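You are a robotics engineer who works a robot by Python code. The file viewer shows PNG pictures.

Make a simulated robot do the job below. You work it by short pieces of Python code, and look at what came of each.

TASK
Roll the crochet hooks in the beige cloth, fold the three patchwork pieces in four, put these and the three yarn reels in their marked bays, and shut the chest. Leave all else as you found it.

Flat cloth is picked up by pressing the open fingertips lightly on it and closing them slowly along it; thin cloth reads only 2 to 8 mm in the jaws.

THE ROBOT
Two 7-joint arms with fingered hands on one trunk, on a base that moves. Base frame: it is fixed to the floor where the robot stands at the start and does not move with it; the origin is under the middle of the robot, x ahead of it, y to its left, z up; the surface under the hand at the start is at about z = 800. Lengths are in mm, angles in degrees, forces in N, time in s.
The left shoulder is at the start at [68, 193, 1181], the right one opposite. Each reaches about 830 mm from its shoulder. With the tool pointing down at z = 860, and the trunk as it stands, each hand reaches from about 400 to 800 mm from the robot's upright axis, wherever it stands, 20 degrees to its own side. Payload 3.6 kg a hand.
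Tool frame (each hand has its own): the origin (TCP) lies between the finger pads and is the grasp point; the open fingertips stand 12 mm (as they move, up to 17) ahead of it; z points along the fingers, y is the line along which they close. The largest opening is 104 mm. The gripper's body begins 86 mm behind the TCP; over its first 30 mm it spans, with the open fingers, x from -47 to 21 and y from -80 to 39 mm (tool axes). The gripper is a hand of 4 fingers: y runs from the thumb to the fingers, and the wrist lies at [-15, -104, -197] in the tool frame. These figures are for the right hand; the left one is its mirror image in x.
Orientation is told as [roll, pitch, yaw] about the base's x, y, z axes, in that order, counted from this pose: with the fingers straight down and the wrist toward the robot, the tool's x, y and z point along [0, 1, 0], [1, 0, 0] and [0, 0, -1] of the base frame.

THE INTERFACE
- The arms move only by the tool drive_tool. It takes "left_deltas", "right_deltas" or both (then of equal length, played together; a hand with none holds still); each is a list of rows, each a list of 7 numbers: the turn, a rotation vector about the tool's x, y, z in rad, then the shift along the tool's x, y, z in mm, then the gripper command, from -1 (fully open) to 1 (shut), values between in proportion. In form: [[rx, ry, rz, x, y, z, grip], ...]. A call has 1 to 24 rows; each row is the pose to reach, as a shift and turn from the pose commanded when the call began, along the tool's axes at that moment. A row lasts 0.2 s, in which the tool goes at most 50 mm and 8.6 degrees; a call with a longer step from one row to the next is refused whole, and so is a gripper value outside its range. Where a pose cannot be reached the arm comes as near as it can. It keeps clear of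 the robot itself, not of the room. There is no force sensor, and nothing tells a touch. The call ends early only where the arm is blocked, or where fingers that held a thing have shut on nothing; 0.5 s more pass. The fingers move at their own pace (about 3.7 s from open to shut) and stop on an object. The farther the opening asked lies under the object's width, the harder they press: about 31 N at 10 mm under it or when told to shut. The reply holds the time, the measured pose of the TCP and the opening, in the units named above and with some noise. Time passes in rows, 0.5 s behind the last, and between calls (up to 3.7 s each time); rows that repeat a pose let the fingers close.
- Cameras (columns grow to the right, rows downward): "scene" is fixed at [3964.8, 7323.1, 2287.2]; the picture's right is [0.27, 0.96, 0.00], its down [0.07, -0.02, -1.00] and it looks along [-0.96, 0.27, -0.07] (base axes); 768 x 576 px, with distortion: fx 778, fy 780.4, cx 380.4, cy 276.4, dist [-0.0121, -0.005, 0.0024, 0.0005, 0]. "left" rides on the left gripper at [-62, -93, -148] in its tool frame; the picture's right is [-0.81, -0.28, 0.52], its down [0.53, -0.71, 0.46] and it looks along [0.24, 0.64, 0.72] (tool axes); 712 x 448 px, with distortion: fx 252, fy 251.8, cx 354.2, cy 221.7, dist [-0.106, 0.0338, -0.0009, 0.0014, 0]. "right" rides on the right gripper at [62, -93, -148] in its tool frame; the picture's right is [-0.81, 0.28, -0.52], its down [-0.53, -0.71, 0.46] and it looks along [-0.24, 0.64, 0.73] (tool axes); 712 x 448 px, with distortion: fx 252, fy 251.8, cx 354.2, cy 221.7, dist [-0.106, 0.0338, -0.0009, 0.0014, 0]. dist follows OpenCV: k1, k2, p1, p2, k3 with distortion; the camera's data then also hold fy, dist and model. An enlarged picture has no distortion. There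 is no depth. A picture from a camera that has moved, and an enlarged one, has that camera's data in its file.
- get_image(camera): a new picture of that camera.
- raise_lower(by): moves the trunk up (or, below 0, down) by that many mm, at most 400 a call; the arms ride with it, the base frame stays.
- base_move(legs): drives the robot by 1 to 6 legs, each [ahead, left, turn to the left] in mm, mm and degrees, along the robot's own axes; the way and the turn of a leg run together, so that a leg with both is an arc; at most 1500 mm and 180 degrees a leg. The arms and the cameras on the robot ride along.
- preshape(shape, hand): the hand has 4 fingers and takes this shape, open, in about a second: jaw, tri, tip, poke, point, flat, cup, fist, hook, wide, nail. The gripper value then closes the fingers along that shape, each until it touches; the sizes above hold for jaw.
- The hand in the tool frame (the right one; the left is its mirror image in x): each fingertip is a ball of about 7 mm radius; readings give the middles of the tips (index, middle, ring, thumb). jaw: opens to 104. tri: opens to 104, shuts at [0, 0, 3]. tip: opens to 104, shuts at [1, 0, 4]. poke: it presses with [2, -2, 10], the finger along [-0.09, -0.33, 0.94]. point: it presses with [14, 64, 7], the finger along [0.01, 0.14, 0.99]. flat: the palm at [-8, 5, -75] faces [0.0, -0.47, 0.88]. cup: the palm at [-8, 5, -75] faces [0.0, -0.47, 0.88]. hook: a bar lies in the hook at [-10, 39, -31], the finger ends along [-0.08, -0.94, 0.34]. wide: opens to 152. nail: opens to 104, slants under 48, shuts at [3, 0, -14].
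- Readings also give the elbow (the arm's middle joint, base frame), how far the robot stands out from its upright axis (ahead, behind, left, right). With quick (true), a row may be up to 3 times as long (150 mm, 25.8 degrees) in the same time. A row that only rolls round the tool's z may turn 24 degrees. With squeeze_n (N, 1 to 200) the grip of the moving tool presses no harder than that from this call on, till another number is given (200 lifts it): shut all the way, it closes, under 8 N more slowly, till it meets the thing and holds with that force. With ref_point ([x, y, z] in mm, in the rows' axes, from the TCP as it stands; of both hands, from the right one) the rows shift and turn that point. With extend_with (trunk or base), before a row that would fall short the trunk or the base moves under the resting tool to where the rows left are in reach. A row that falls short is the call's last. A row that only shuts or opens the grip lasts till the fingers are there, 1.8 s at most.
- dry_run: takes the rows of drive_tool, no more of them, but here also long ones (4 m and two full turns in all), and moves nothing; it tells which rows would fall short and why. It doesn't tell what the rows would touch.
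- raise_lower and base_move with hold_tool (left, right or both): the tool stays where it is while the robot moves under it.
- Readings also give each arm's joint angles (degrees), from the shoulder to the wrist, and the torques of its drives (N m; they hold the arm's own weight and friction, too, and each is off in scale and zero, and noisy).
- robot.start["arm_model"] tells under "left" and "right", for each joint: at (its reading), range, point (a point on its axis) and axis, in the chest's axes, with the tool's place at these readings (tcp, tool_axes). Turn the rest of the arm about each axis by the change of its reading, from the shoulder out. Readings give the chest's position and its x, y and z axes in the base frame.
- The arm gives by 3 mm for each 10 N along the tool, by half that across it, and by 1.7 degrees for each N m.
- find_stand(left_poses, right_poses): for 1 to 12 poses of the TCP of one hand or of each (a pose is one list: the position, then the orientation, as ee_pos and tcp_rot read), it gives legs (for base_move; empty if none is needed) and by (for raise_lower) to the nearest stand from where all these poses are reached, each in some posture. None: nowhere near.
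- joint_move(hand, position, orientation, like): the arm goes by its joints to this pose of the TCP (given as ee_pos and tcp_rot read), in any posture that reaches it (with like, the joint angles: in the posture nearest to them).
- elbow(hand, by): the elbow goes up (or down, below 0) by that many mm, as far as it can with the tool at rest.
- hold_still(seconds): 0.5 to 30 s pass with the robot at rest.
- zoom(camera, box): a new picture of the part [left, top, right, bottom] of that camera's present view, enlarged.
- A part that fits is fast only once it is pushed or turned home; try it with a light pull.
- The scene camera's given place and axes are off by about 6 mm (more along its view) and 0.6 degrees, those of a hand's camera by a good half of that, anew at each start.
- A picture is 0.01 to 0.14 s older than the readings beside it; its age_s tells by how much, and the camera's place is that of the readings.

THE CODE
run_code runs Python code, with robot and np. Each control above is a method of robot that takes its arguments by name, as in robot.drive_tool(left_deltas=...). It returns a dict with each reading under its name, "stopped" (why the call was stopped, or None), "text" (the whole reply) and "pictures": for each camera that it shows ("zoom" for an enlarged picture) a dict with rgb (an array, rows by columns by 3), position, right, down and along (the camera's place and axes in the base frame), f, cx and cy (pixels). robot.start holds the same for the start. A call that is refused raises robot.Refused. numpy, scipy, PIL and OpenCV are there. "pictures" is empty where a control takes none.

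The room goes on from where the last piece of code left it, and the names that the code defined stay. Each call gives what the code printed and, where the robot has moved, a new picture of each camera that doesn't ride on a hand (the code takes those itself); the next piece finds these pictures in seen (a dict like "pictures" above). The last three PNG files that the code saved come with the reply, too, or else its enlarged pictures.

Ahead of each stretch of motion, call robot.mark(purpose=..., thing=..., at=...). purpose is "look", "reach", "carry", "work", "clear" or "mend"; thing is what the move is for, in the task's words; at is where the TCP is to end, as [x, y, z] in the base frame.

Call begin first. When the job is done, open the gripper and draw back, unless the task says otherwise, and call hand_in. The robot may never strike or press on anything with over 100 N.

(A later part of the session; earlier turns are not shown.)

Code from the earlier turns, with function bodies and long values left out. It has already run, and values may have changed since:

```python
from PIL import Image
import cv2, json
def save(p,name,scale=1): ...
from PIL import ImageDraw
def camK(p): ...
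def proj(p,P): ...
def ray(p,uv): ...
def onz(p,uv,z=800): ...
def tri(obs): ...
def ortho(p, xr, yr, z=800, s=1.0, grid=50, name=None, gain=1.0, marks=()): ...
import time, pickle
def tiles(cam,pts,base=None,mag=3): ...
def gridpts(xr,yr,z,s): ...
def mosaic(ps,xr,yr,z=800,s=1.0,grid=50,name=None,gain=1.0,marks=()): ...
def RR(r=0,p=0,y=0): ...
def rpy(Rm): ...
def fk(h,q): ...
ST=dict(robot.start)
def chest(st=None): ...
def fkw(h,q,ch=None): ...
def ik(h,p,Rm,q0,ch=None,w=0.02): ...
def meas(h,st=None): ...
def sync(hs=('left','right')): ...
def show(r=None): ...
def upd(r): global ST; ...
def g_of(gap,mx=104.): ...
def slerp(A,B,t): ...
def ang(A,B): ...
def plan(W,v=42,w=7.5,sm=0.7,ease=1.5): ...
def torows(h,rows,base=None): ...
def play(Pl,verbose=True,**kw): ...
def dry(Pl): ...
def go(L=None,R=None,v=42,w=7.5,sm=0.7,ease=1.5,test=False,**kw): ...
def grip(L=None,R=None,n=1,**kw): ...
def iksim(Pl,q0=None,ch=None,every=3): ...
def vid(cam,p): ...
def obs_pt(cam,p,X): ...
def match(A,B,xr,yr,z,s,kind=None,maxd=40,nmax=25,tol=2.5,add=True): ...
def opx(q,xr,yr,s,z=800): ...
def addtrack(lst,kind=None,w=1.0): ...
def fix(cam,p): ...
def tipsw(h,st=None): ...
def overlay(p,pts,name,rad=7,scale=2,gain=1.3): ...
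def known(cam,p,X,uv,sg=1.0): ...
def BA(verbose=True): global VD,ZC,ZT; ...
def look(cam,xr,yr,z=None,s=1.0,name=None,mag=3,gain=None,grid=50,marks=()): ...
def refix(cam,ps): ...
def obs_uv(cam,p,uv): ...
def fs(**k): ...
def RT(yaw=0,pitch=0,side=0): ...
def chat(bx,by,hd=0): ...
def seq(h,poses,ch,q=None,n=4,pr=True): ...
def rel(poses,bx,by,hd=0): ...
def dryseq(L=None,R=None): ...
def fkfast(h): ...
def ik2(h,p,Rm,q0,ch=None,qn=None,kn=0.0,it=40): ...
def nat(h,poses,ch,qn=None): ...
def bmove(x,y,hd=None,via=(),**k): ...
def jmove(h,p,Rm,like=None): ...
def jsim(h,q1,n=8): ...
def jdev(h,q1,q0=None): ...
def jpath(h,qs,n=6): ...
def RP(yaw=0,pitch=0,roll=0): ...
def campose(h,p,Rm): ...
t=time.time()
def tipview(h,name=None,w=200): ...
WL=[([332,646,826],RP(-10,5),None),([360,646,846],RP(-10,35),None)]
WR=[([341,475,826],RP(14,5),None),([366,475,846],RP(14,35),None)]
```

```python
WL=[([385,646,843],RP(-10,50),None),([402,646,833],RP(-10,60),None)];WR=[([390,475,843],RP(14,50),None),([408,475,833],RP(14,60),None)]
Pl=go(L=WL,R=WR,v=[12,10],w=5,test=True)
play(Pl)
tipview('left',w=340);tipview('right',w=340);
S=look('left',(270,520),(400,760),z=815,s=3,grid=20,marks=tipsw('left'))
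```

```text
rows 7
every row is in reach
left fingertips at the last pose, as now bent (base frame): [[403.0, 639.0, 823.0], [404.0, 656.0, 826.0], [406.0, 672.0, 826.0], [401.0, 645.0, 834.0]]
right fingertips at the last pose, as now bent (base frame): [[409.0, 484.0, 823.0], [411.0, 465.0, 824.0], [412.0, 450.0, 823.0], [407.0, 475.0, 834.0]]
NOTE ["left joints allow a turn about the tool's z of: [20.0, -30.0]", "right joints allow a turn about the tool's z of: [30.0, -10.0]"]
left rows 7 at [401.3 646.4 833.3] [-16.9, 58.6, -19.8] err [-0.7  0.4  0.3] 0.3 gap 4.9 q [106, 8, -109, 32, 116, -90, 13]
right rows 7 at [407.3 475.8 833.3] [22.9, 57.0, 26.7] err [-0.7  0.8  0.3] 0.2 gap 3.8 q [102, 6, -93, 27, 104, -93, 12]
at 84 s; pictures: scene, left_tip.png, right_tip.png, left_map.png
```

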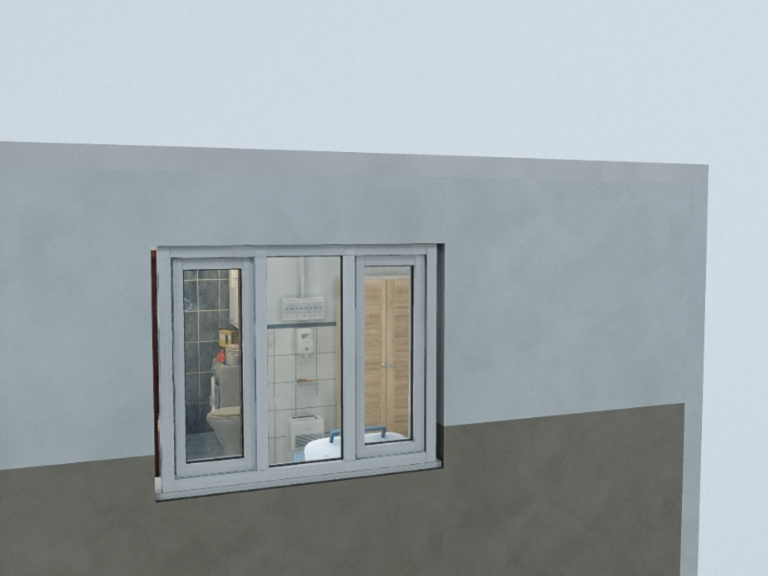

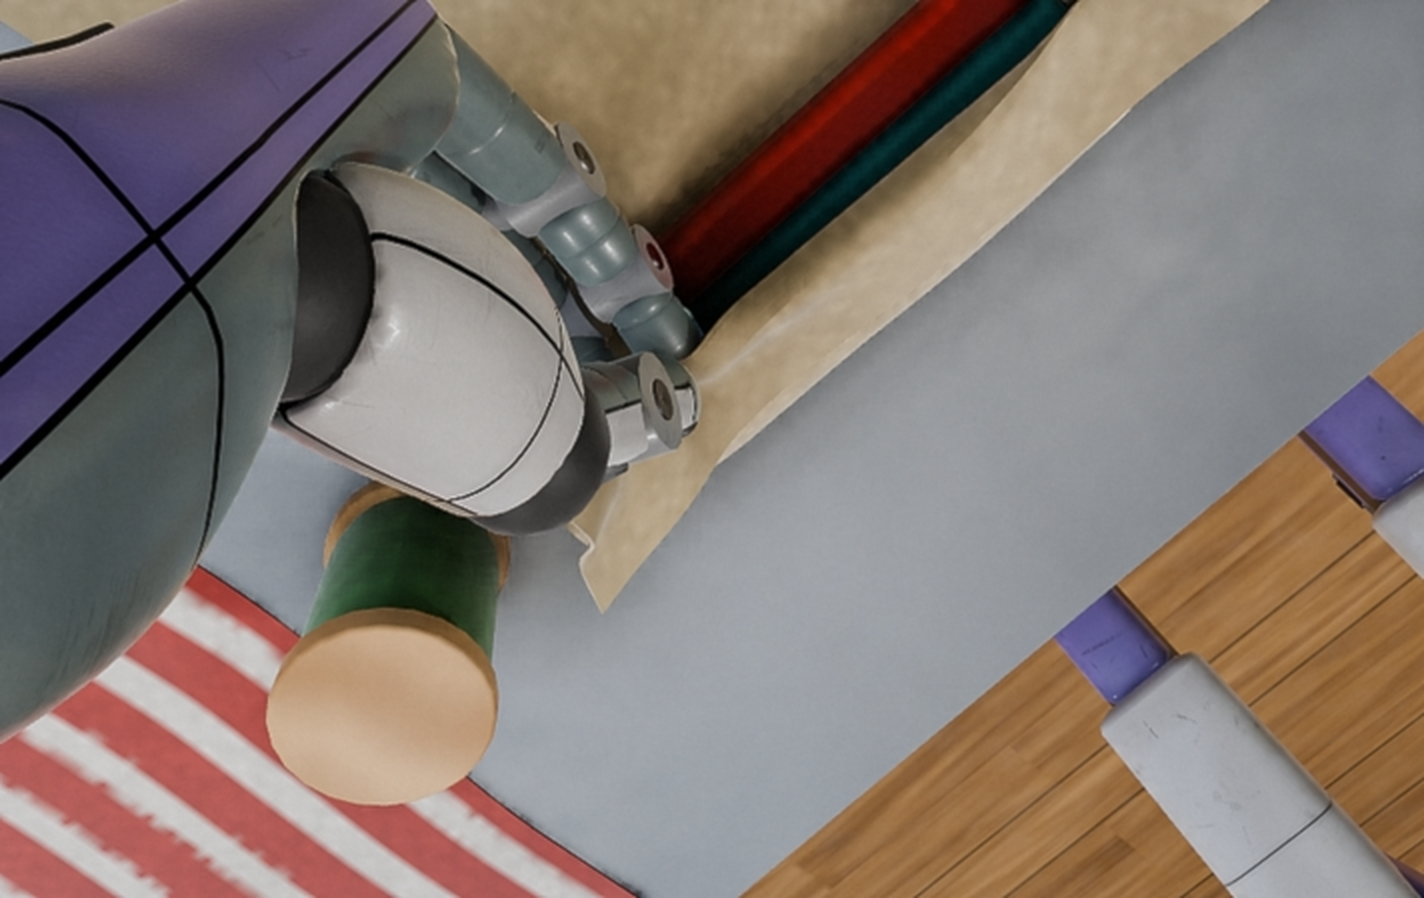

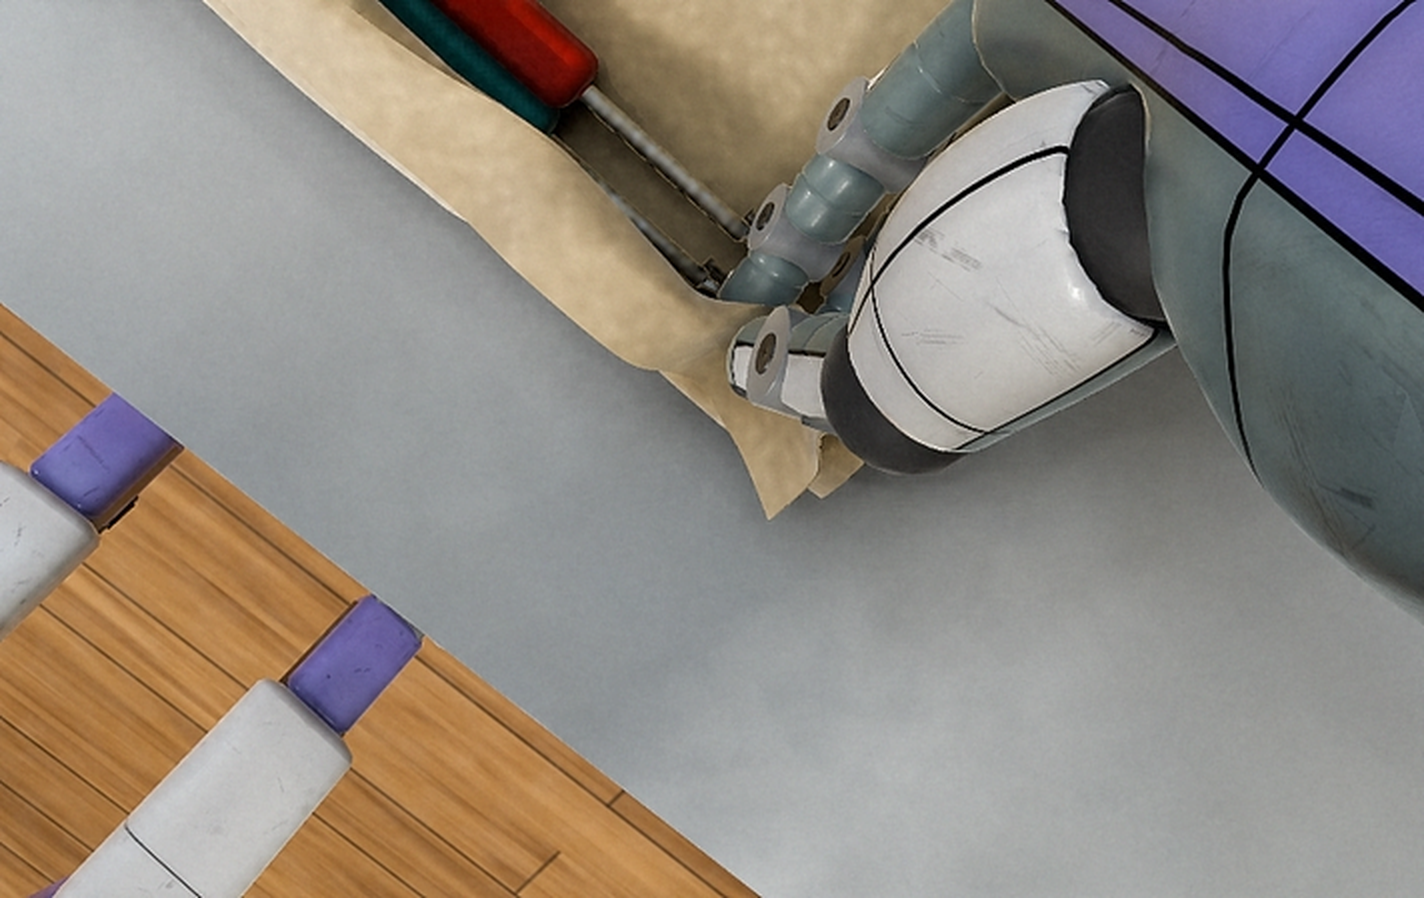

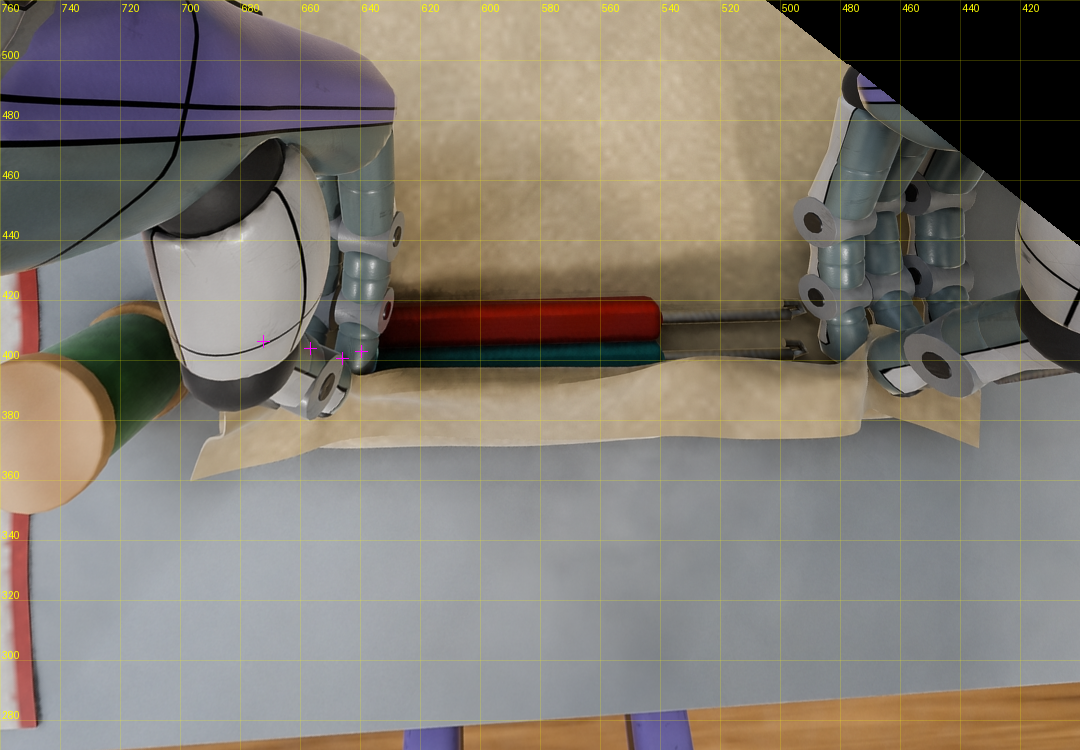

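```python
Pl=go(L=[([424,646,832],RP(-10,53),None)],R=[([430,475,832],RP(14,53),None)],v=7,w=3,test=True)
play(Pl)
tipview('right',w=340)
S=look('left',(300,540),(400,760),z=815,s=3,grid=20,marks=tipsw('left'))
```

```text
rows 5
every row is in reach
left fingertips at the last pose, as now bent (base frame): [[427.0, 639.0, 822.0], [427.0, 656.0, 825.0], [429.0, 672.0, 825.0], [423.0, 645.0, 833.0]]
right fingertips at the last pose, as now bent (base frame): [[432.0, 484.0, 822.0], [434.0, 465.0, 823.0], [435.0, 450.0, 823.0], [429.0, 475.0, 833.0]]
NOTE ["left joints allow a turn about the tool's z of: [20.0, -40.0]", "right joints allow a turn about the tool's z of: [30.0, -10.0]"]
left rows 5 at [423.4 646.3 832.2] [-13.3, 52.0, -16.5] err [-0.6  0.3  0.2] 0.3 gap 4.9 q [108, 10, -109, 36, 114, -83, 15]
right rows 5 at [429.7 475.1 832. ] [18.0, 50.9, 22.8] err [-0.3  0.1  0. ] 0.2 gap 3.8 q [103, 8, -93, 31, 102, -88, 13]
at 86 s; pictures: scene, right_tip.png, left_map.png
```

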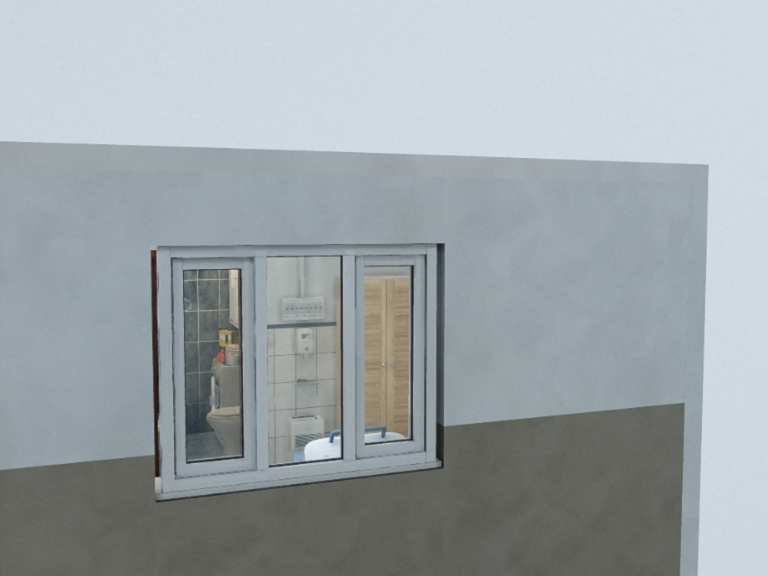

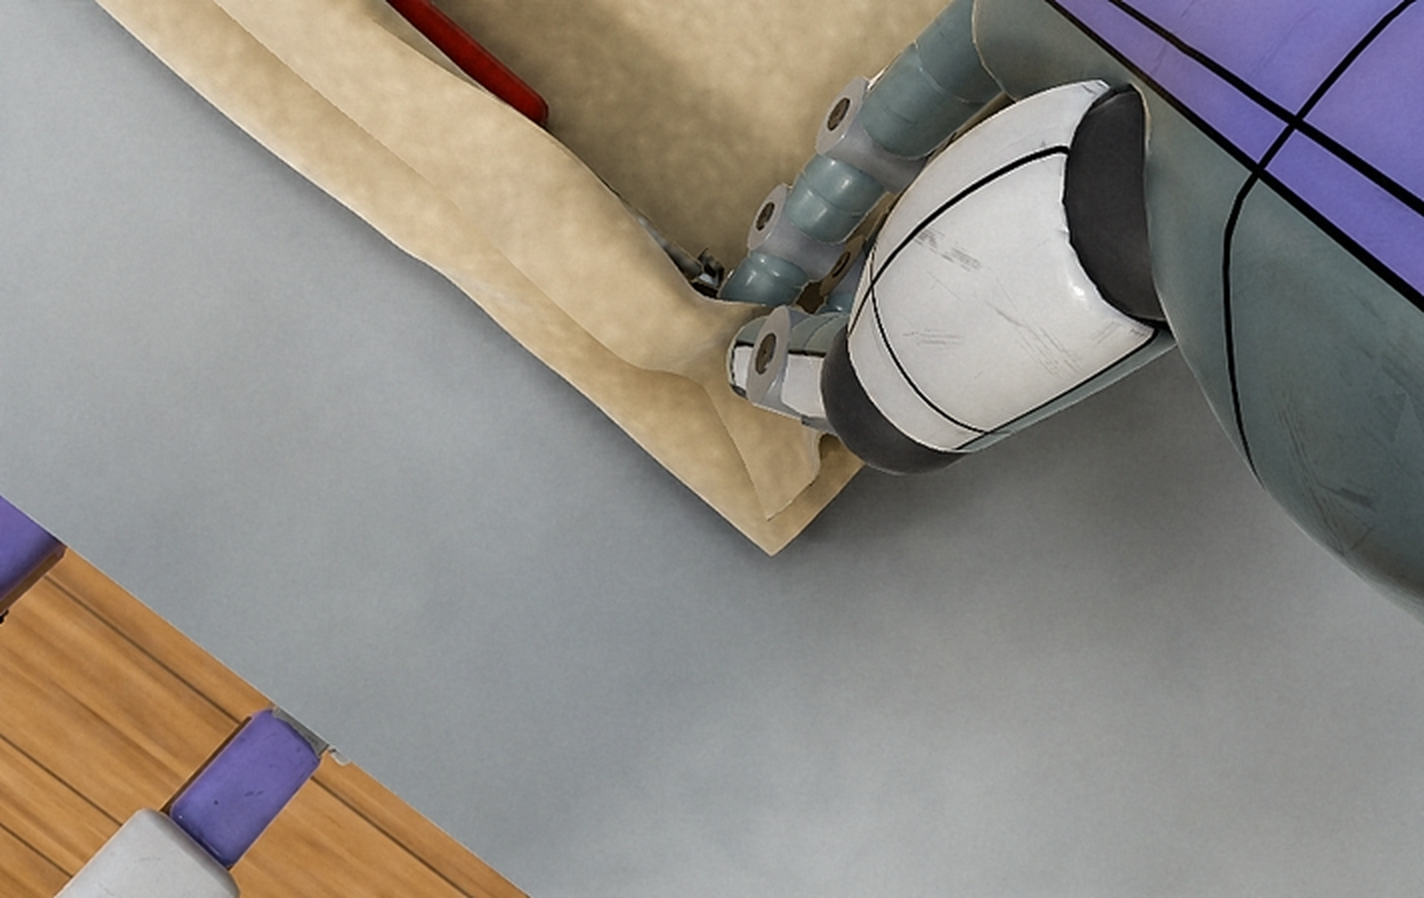

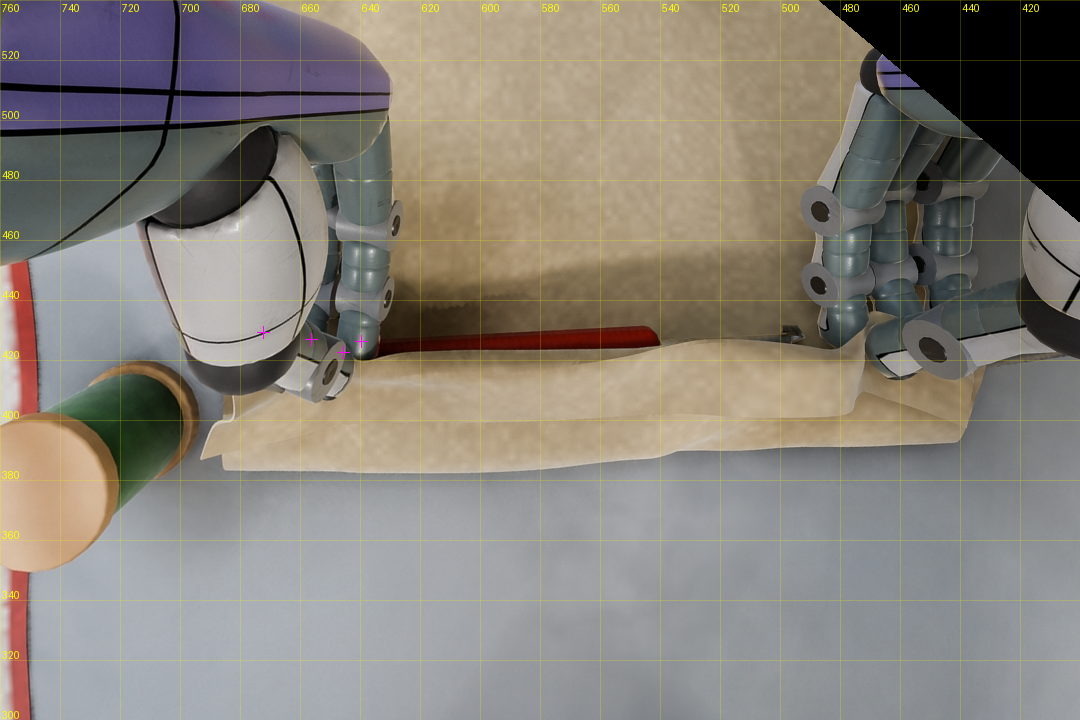

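```python
g=g_of(22)
go(L=[([424,646,838],None,g)],R=[([430,475,838],None,g)],v=1.3,ease=0)
robot.mark(purpose='clear',thing='beige cloth',at=[480,475,880])
go(L=[([448,646,850],RP(-10,46),None),([480,648,885],RP(-10,22),None)],R=[([454,475,850],RP(14,46),None),([486,475,885],RP(14,22),None)],v=[10,25],w=6)
SA=look('left',(300,640),(400,760),z=812,s=3,grid=20);SB=look('right',(300,640),(400,760),z=812,s=3,grid=20)
```

```text
NOTE ["left joints allow a turn about the tool's z of: [20.0, -40.0]", "right joints allow a turn about the tool's z of: [40.0, -20.0]"]
left rows 5 at [423.7 646.  838.2] [-13.3, 52.0, -16.6] err [-0.3  0.   0.2] 0.2 gap 21.1 q [108, 10, -108, 37, 114, -84, 16]
right rows 5 at [429.6 475.  837.8] [18.0, 50.9, 22.8] err [-0.4  0.  -0.2] 0.2 gap 22.4 q [104, 9, -93, 33, 102, -88, 13]
NOTE ["left joints allow a turn about the tool's z of: [60.0, -80.0]", "right joints allow a turn about the tool's z of: [80.0, -60.0]"]
left rows 9 at [479.6 648.7 885.6] [-4.2, 21.8, -11.0] err [-0.4  0.7  0.6] 0.3 gap 21.1 q [122, 25, -114, 74, 95, -56, 39]
right rows 9 at [485.9 475.7 885.1] [5.3, 21.4, 15.0] err [-0.1  0.7  0.1] 0.3 gap 22.7 q [113, 26, -99, 72, 85, -64, 36]
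at 89 s; pictures: scene, left_map.png, right_map.png
```

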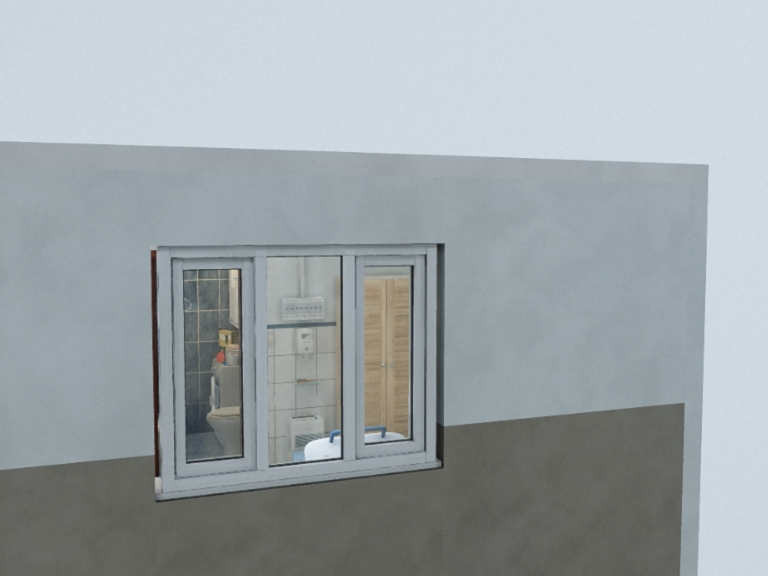

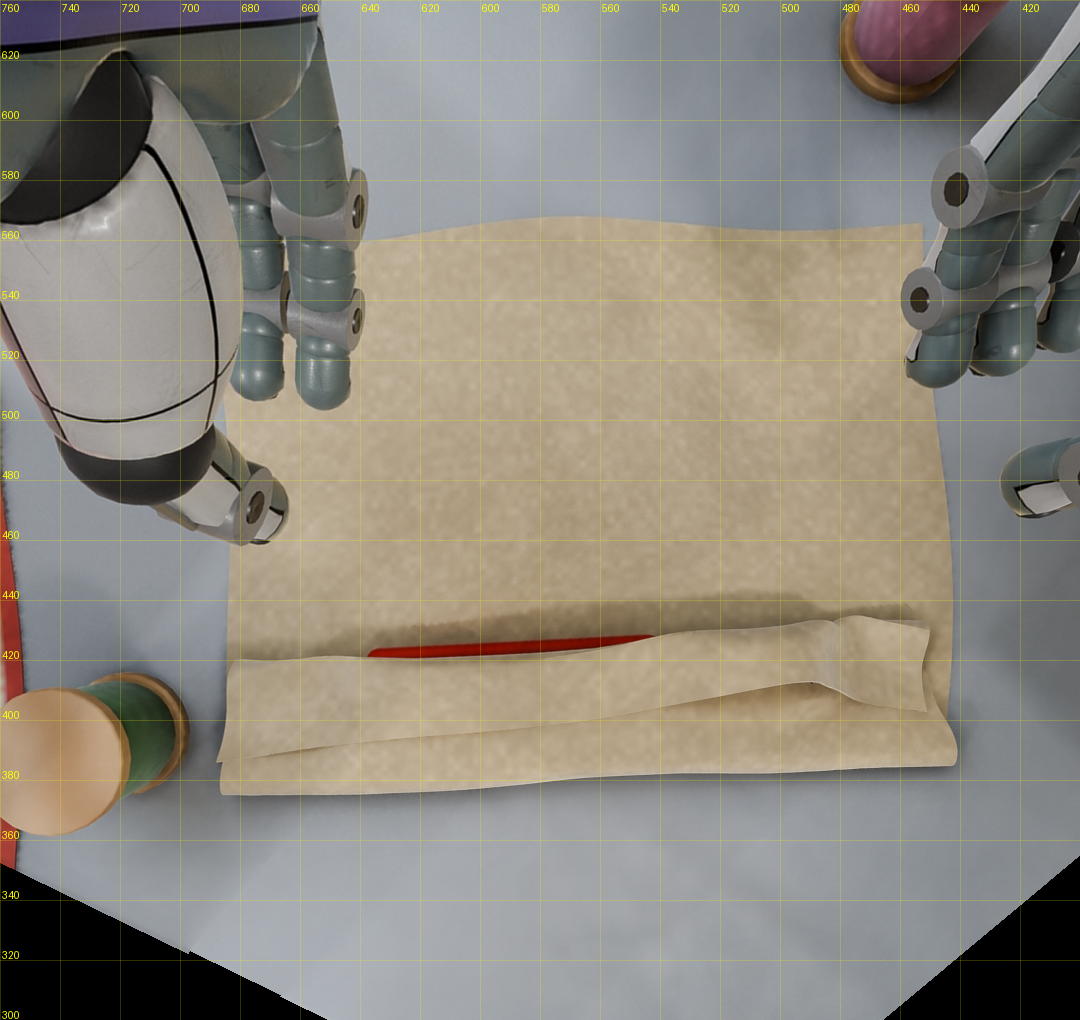

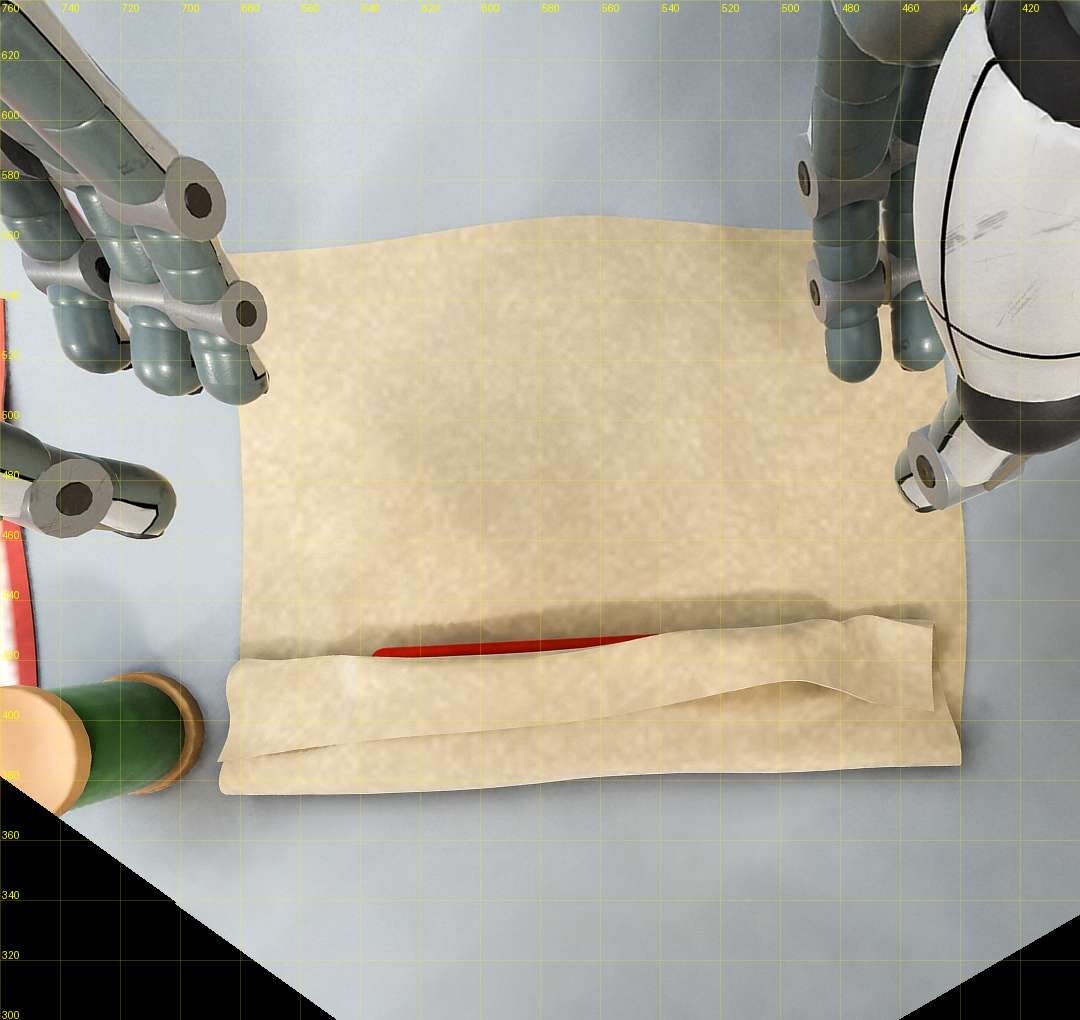

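```python
import matplotlib;matplotlib.use('Agg')
import matplotlib.pyplot as plt
def gray_at(ps,xr,yr,z,s):
    P=gridpts(xr,yr,z,s);H,W=P.shape[:2];acc=np.zeros((H,W),np.float32);ws=np.zeros((H,W),np.float32)
    for p in (ps[1:] if len(ps)>1 else ps):
        K,d,Rm,c=camK(p)
        if 'g' not in p: p['g']=cv2.cvtColor(p['rgb'],cv2.COLOR_RGB2GRAY).astype(np.float32)
        if 'dist' in p: 
            u=np.clip(np.nan_to_num(proj(p,P),nan=-10),-50,5000).astype(np.float32);im=cv2.remap(p['g'],u[...,0],u[...,1],cv2.INTER_LINEAR);wt=((u[...,0]>1)&(u[...,0]<710)&(u[...,1]>1)&(u[...,1]<446)).astype(np.float32)
        else:
            A=np.array([[0,-1/s,xr[1]-.5/s-c[0]],[-1/s,0,yr[1]-.5/s-c[1]],[0,0,z-c[2]]]);Hm=K@Rm@A
            im=cv2.warpPerspective(p['g'],Hm,(W,H),flags=cv2.INTER_LINEAR|cv2.WARP_INVERSE_MAP)
            if 'w' not in p:
                h,w=p['g'].shape;p['w']=np.clip(np.minimum.outer(np.minimum(np.arange(h),np.arange(h)[::-1]),np.minimum(np.arange(w),np.arange(w)[::-1]))-1,0,30).astype(np.float32)
            wt=cv2.warpPerspective(p['w'],Hm,(W,H),flags=cv2.INTER_LINEAR|cv2.WARP_INVERSE_MAP)
        acc+=im*wt;ws+=wt
    return acc/np.maximum(ws,1e-6),ws>0
def sweep(views,xr,yr,zs,s=2,win=3.0,name='h.png',vmax=None,thr=0.45):
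    C=[]
    for z in zs:
        N=[]
        for ps in views:
            g,m=gray_at(ps,xr,yr,z,s);g=np.log(cv2.GaussianBlur(g,(0,0),0.5*s)+5);g=g-cv2.GaussianBlur(g,(0,0),2.0*s);g=np.clip(g,-.04,.04)*m;N.append((g,m))
        c=0;n=0
        for i in range(len(N)):
            for j in range(i+1,len(N)):
                a,b=N[i][0],N[j][0];f=lambda x:cv2.GaussianBlur(x,(0,0),win*s);m=N[i][1]&N[j][1]
                c=c+np.maximum(0,f(a*b)/np.sqrt(f(a*a)*f(b*b)+1e-12))*m;n=n+m
        C.append(c/np.maximum(n,1))
    C=np.array(C);k=C.argmax(0);Z=np.array(zs,float)[k];Q=C.max(0);Z[Q<thr]=np.nan
    fig,ax=plt.subplots(figsize=(12,12*(xr[1]-xr[0])/(yr[1]-yr[0])+.8));im=ax.imshow(Z,extent=[yr[1],yr[0],xr[0],xr[1]],cmap='turbo',vmin=zs[0],vmax=vmax or zs[-1]);plt.colorbar(im,fraction=.025);ax.grid(alpha=.3);plt.tight_layout();fig.savefig(name,dpi=100);plt.close(fig)
    return Z
t=time.time();Z=sweep([SA,SB],(360,600),(420,710),np.arange(796,835,1.0));print(time.time()-t)
for y in (670,640,600,560,520,490,460):
    print(y,[ (x,int(np.nan_to_num(Z[int((600-x)*2),int((710-y)*2)]))) for x in range(380,445,6)])
```

```text
Traceback (most recent call last):
  File "code50", line 2, in <module>
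    import matplotlib;matplotlib.use('Agg')
    ^^^^^^^^^^^^^^^^^
ModuleNotFoundError: No module named 'matplotlib'
at 89 s; pictures: none, as the robot has not moved
```

```python
def gray_at(ps,xr,yr,z,s):
    H=int((xr[1]-xr[0])*s);W=int((yr[1]-yr[0])*s);acc=np.zeros((H,W),np.float32);ws=np.zeros((H,W),np.float32)
    for p in ps[1:]:
        K,d,Rm,c=camK(p)
        if 'g' not in p: p['g']=cv2.cvtColor(p['rgb'],cv2.COLOR_RGB2GRAY).astype(np.float32)
        A=np.array([[0,-1/s,xr[1]-.5/s-c[0]],[-1/s,0,yr[1]-.5/s-c[1]],[0,0,z-c[2]]]);Hm=K@Rm@A
        im=cv2.warpPerspective(p['g'],Hm,(W,H),flags=cv2.INTER_LINEAR|cv2.WARP_INVERSE_MAP)
        if 'w' not in p:
            h,w=p['g'].shape;p['w']=np.clip(np.minimum.outer(np.minimum(np.arange(h),np.arange(h)[::-1]),np.minimum(np.arange(w),np.arange(w)[::-1]))-1,0,30).astype(np.float32)
        wt=cv2.warpPerspective(p['w'],Hm,(W,H),flags=cv2.INTER_LINEAR|cv2.WARP_INVERSE_MAP)
        acc+=im*wt;ws+=wt
    return acc/np.maximum(ws,1e-6),ws>0
def annot(im,xr,yr,s,grid,name,marks=()):
    I=Image.fromarray(im);D=ImageDraw.Draw(I,'RGBA');H,W=im.shape[:2]
    for x in range(int(np.ceil(xr[0]/grid))*grid,int(xr[1])+1,grid):
        r=(xr[1]-x)*s;D.line([(0,r),(W,r)],fill=(255,255,255,60));D.text((2,r-11),str(x),fill=(255,255,255,255))
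    for y in range(int(np.ceil(yr[0]/grid))*grid,int(yr[1])+1,grid):
        c=(yr[1]-y)*s;D.line([(c,0),(c,H)],fill=(255,255,255,60));D.text((c+2,2),str(y),fill=(255,255,255,255))
    return I
def sweep(views,xr,yr,zs,s=2,win=3.0,name='h.png',thr=0.45,up=2):
    C=[]
    for z in zs:
        N=[]
        for ps in views:
            g,m=gray_at(ps,xr,yr,z,s);g=np.log(cv2.GaussianBlur(g,(0,0),0.5*s)+5);g=g-cv2.GaussianBlur(g,(0,0),2.0*s);g=np.clip(g,-.04,.04)*m;N.append((g.astype(np.float32),m))
        c=0;n=0;f=lambda x:cv2.GaussianBlur(x,(0,0),win*s);E=[f(a*a) for a,_ in N]
        for i in range(len(N)):
            for j in range(i+1,len(N)):
                m=N[i][1]&N[j][1];c=c+np.maximum(0,f(N[i][0]*N[j][0])/np.sqrt(E[i]*E[j]+1e-12))*m;n=n+m
        C.append(c/np.maximum(n,1))
    C=np.array(C);k=C.argmax(0);Z=np.array(zs,float)[k];Q=C.max(0);Z[Q<thr]=np.nan
    cm=lambda v:cv2.applyColorMap(np.clip((np.nan_to_num(v,nan=zs[0])-zs[0])/(zs[-1]-zs[0])*255,0,255).astype(np.uint8),cv2.COLORMAP_TURBO)[...,::-1]
    im=cm(Z).copy();im[np.isnan(Z)]=0;im=cv2.resize(im,None,fx=up,fy=up,interpolation=cv2.INTER_NEAREST)
    I=annot(im,xr,yr,s*up,20,name);W=I.width;bar=Image.fromarray(cm(np.repeat(np.linspace(zs[0],zs[-1],W)[None],24,0)).copy());D=ImageDraw.Draw(bar)
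    for v in np.arange(np.ceil(zs[0]/5)*5,zs[-1],5): D.text(((v-zs[0])/(zs[-1]-zs[0])*W,4),'|%d'%v,fill=(255,255,255))
    O=Image.new('RGB',(W,I.height+24));O.paste(I,(0,0));O.paste(bar,(0,I.height));O.save(name)
    return lambda x,y:float(np.nanmedian(Z[max(0,int((xr[1]-x)*s)-2):int((xr[1]-x)*s)+3,max(0,int((yr[1]-y)*s)-2):int((yr[1]-y)*s)+3]))
import warnings;warnings.filterwarnings('ignore')
t=time.time();HZ=sweep([SA,SB],(360,600),(420,710),np.arange(796,835,1.0));print(time.time()-t)
for y in (670,640,600,560,520,490,460):
    print(y,[ (x,HZ(x,y)) for x in range(380,445,6)])
```

```text
2.8927807807922363
670 [(380, 812.0), (386, 813.0), (392, 812.0), (398, 810.0), (404, 809.0), (410, 810.0), (416, 809.0), (422, 814.0), (428, 798.0), (434, 798.0), (440, 799.0)]
640 [(380, 831.0), (386, 814.0), (392, 814.0), (398, 813.0), (404, 812.0), (410, 812.0), (416, 799.0), (422, 806.0), (428, 799.0), (434, 798.0), (440, 799.0)]
600 [(380, 811.0), (386, 813.0), (392, 814.0), (398, 816.0), (404, 816.0), (410, 817.0), (416, 818.0), (422, 818.0), (428, 798.0), (434, 800.0), (440, 801.0)]
560 [(380, 813.0), (386, 813.0), (392, 814.0), (398, 813.0), (404, 814.0), (410, 815.0), (416, 817.0), (422, 820.0), (428, 820.0), (434, 798.0), (440, 799.0)]
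520 [(380, 811.0), (386, 813.0), (392, 811.0), (398, 811.0), (404, 814.0), (410, 822.0), (416, 821.0), (422, 819.0), (428, 818.0), (434, 821.0), (440, 798.0)]
490 [(380, 812.0), (386, 810.0), (392, 809.0), (398, 808.0), (404, 808.0), (410, 815.0), (416, 819.0), (422, 819.0), (428, 816.0), (434, 814.0), (440, 798.0)]
460 [(380, 806.0), (386, 819.0), (392, 808.0), (398, 806.0), (404, 803.0), (410, 802.0), (416, 801.0), (422, 802.0), (428, 803.0), (434, 800.0), (440, 798.0)]
at 89 s; pictures: h.png
```

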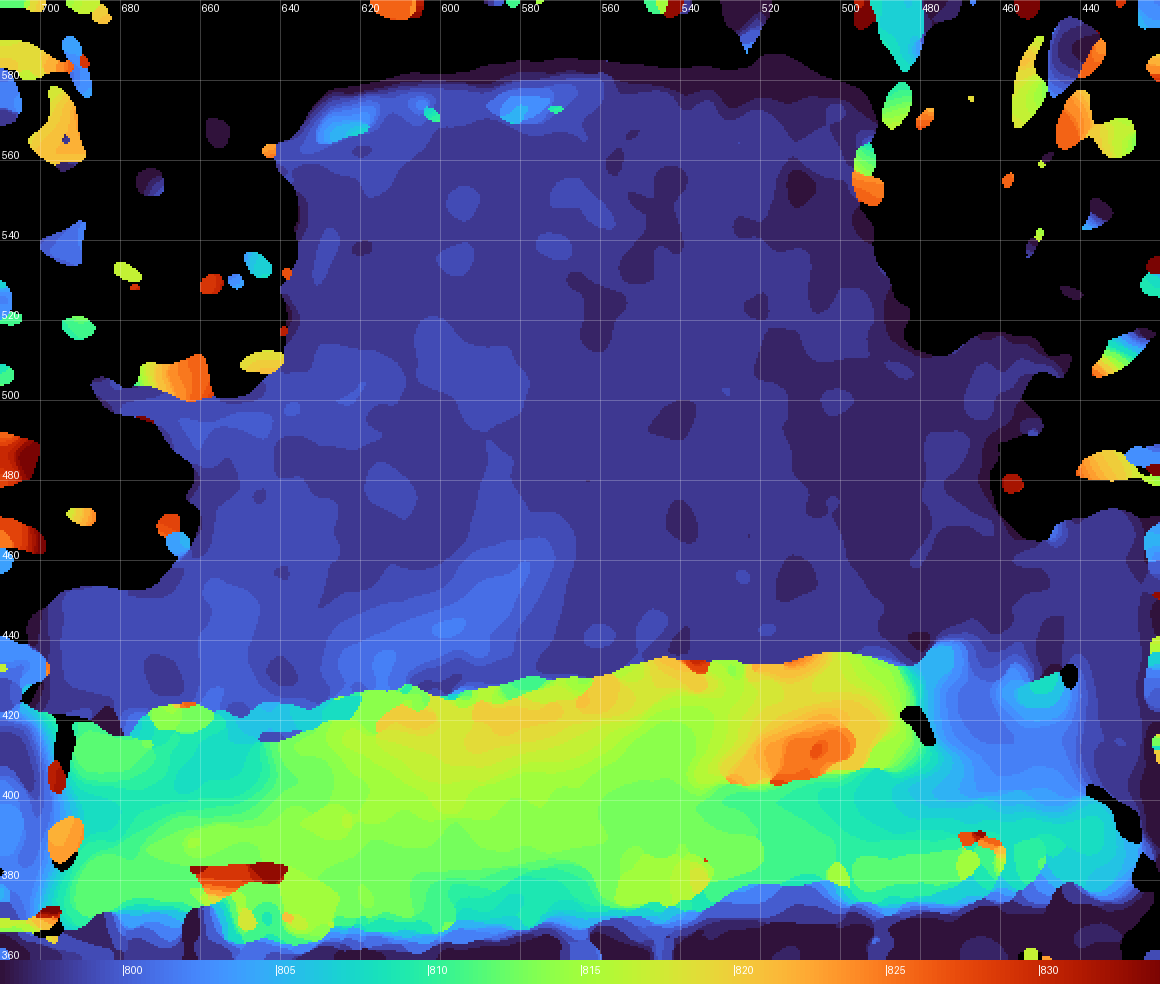

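```python
robot.mark(purpose='work',thing='beige cloth, smooth the flap over the hooks',at=[425,507,826])
g=g_of(50)
TH=np.array([0,-32.5,3.2])
def tcp_th(p,Rm,th=TH): return np.array(p,float)-Rm@th
Rm=RP(-5)
Pl=go(L=[(tcp_th([388,520,865],Rm),Rm,g),(tcp_th([388,506,845],Rm),Rm,g),(tcp_th([390,506,822.5],Rm),Rm,g)],R=[([450,320,935],RP(25,5),g_of(44)),([447,310,938],None,None),([445,305,940],None,None)],v=[35,20,10],test=True)
play(Pl);print(tipsw('left').round(1))
def seeat(cam,X,w=160,name=None,marks=()):
    b=fix(cam,robot.get_image(camera=cam)['pictures'][cam]);u=proj(b,X);h=w*448/712
    box=[max(0,u[0]-w/2),max(0,u[1]-h/2),min(712,u[0]+w/2),min(448,u[1]+h/2)]
    z=fix(cam,robot.zoom(camera=cam,box=[int(v) for v in box])['pictures']['zoom']);overlay(z,marks,name or cam+'_see.png',rad=2,gain=1.3 if cam=='right' else 1.);return z
seeat('right',[410,540,815],170);tipview('left',w=260);
```

```text
rows 10
every row is in reach
left fingertips at the last pose, as now bent (base frame): [[440.0, 496.0, 822.0], [441.0, 513.0, 822.0], [444.0, 529.0, 826.0], [403.0, 505.0, 823.0]]
right fingertips at the last pose, as now bent (base frame): [[458.0, 318.0, 935.0], [466.0, 303.0, 934.0], [473.0, 288.0, 937.0], [428.0, 297.0, 938.0]]
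NOTE ["left joints allow a turn about the tool's z of: [50.0, -100.0]", "right joints allow a turn about the tool's z of: [180.0, -110.0]"]
left rows 10 at [421.9 503.6 825.8] [0.0, 0.1, -5.0] err [-0.5  0.4  0.1] 0.1 gap 48.6 q [115, 11, -117, 95, 44, -63, 99]
right rows 10 at [445.  305.1 939.7] [2.0, 4.6, 25.1] err [ 0.   0.1 -0.3] 0.1 gap 42.9 q [118, 63, -97, 101, 82, -52, 17]
[[452.6 495.8 822. ]
 [454.6 512.2 821.3]
 [457.9 529.2 825.2]
 [388.7 506.4 822.9]]
at 92 s; pictures: scene, right_see.png, left_tip.png
```

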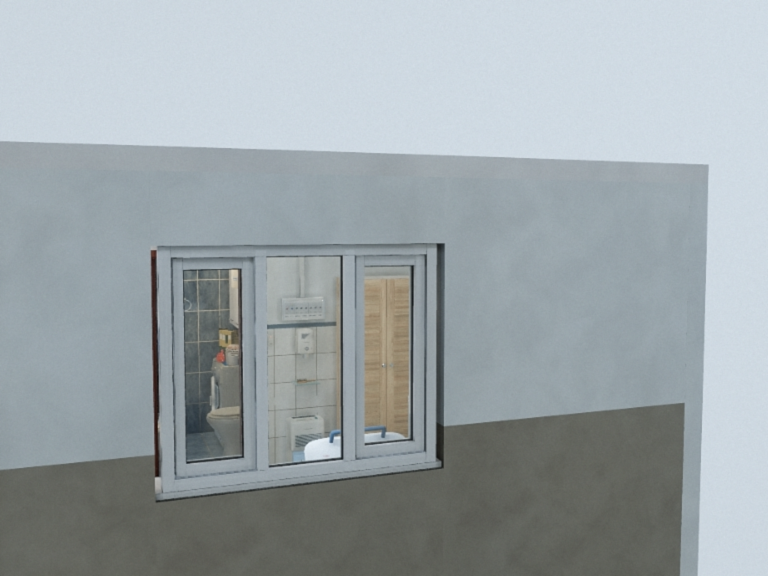

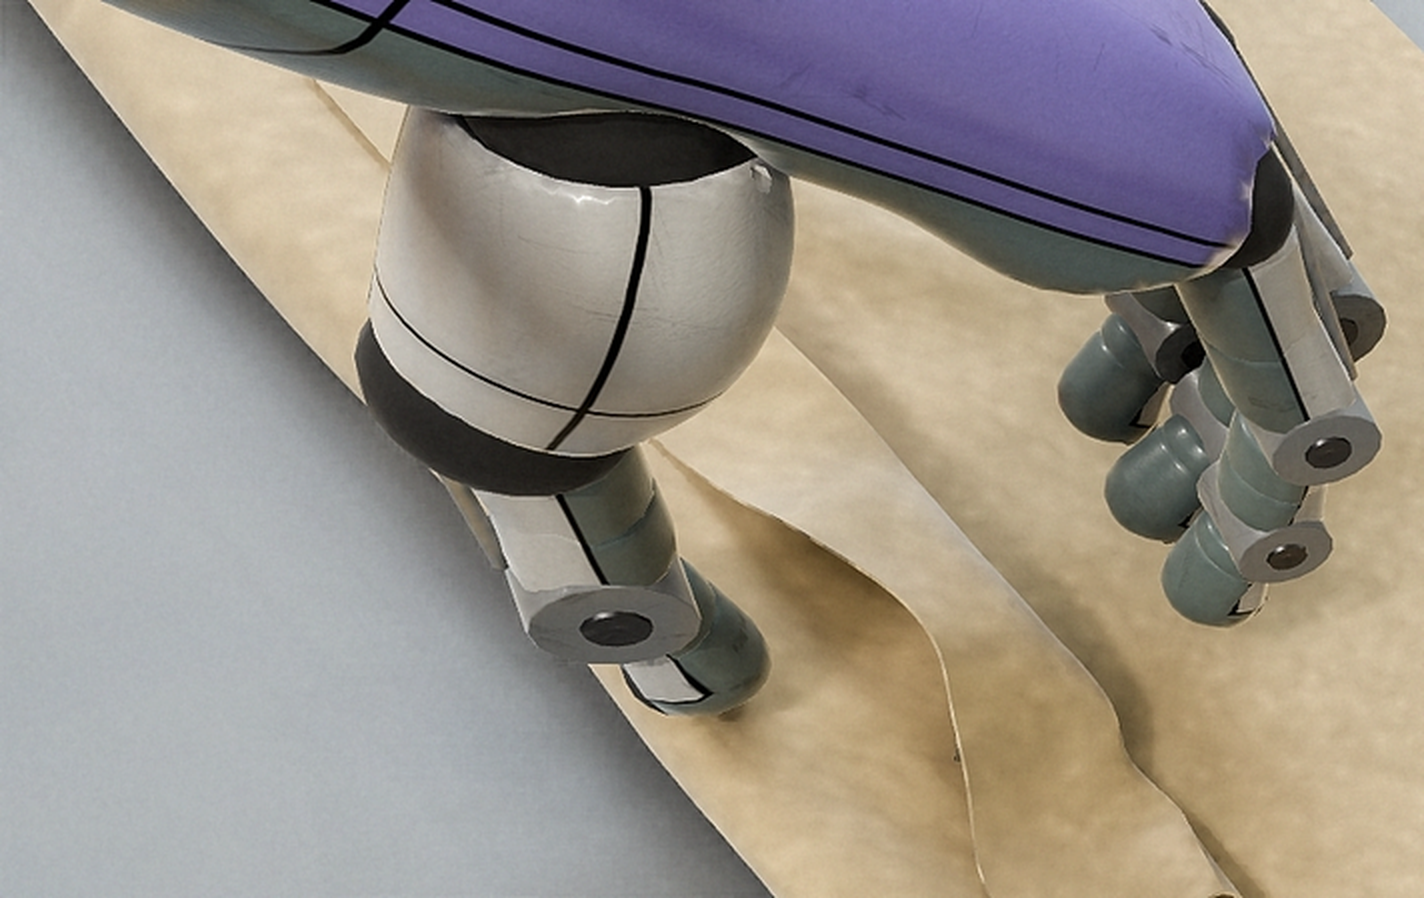

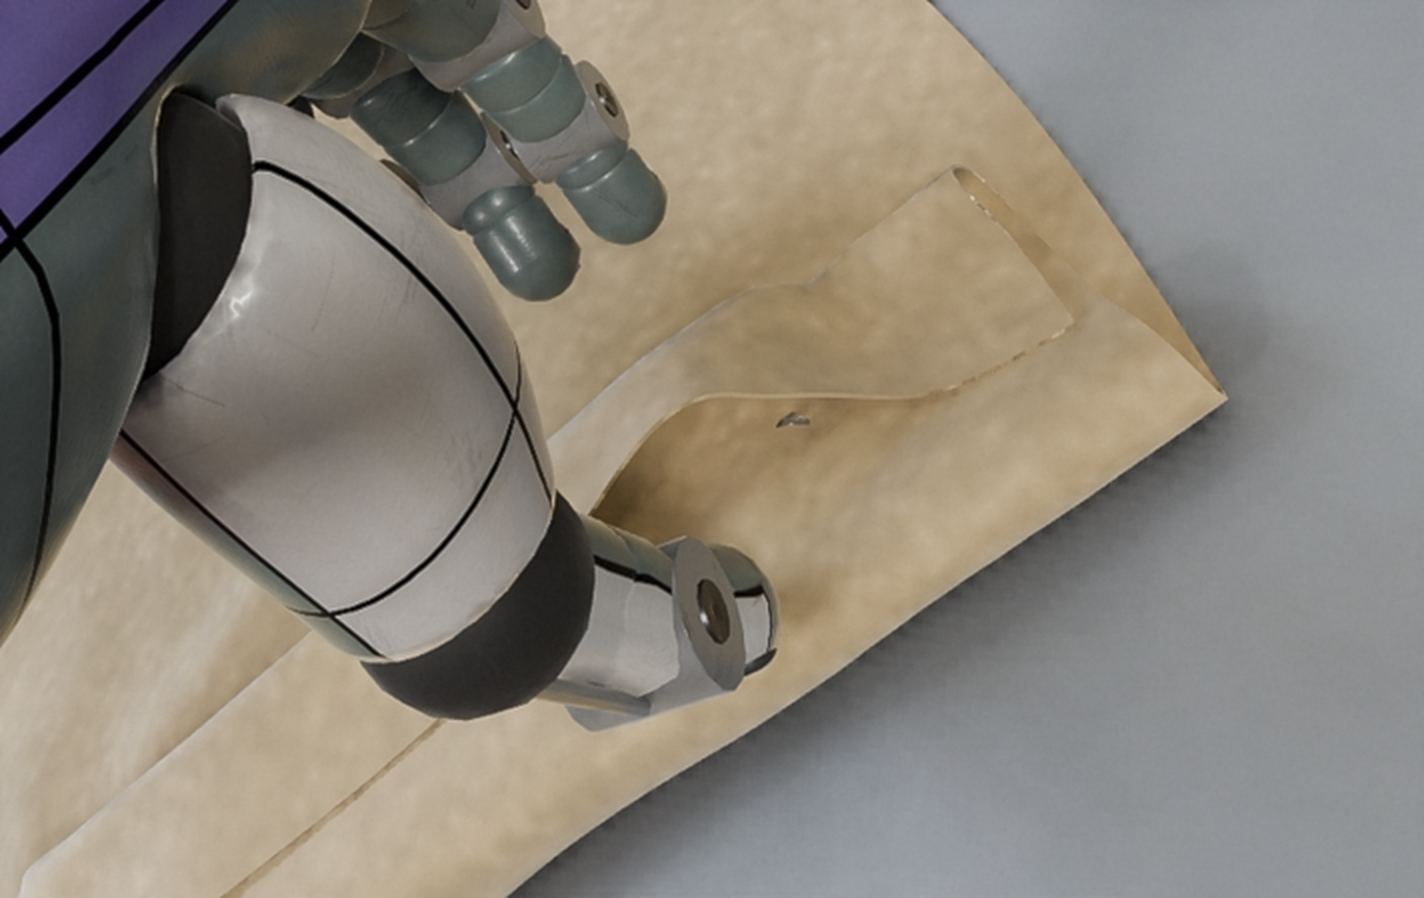

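```python
go(L=[(tcp_th([420,503,822],Rm),None,None),(tcp_th([438,505,823.5],Rm),None,None)],v=10)
seeat('right',[420,540,815],190);tipview('left',w=300);
```

```text
NOTE ["left joints allow a turn about the tool's z of: [40.0, -80.0]"]
left rows 7 at [469.8 502.3 826.6] [0.0, 0.1, -5.1] err [-0.6  0.1 -0.1] 0.1 gap 48.6 q [114, 9, -116, 82, 48, -56, 90]
at 94 s; pictures: scene, right_see.png, left_tip.png
```

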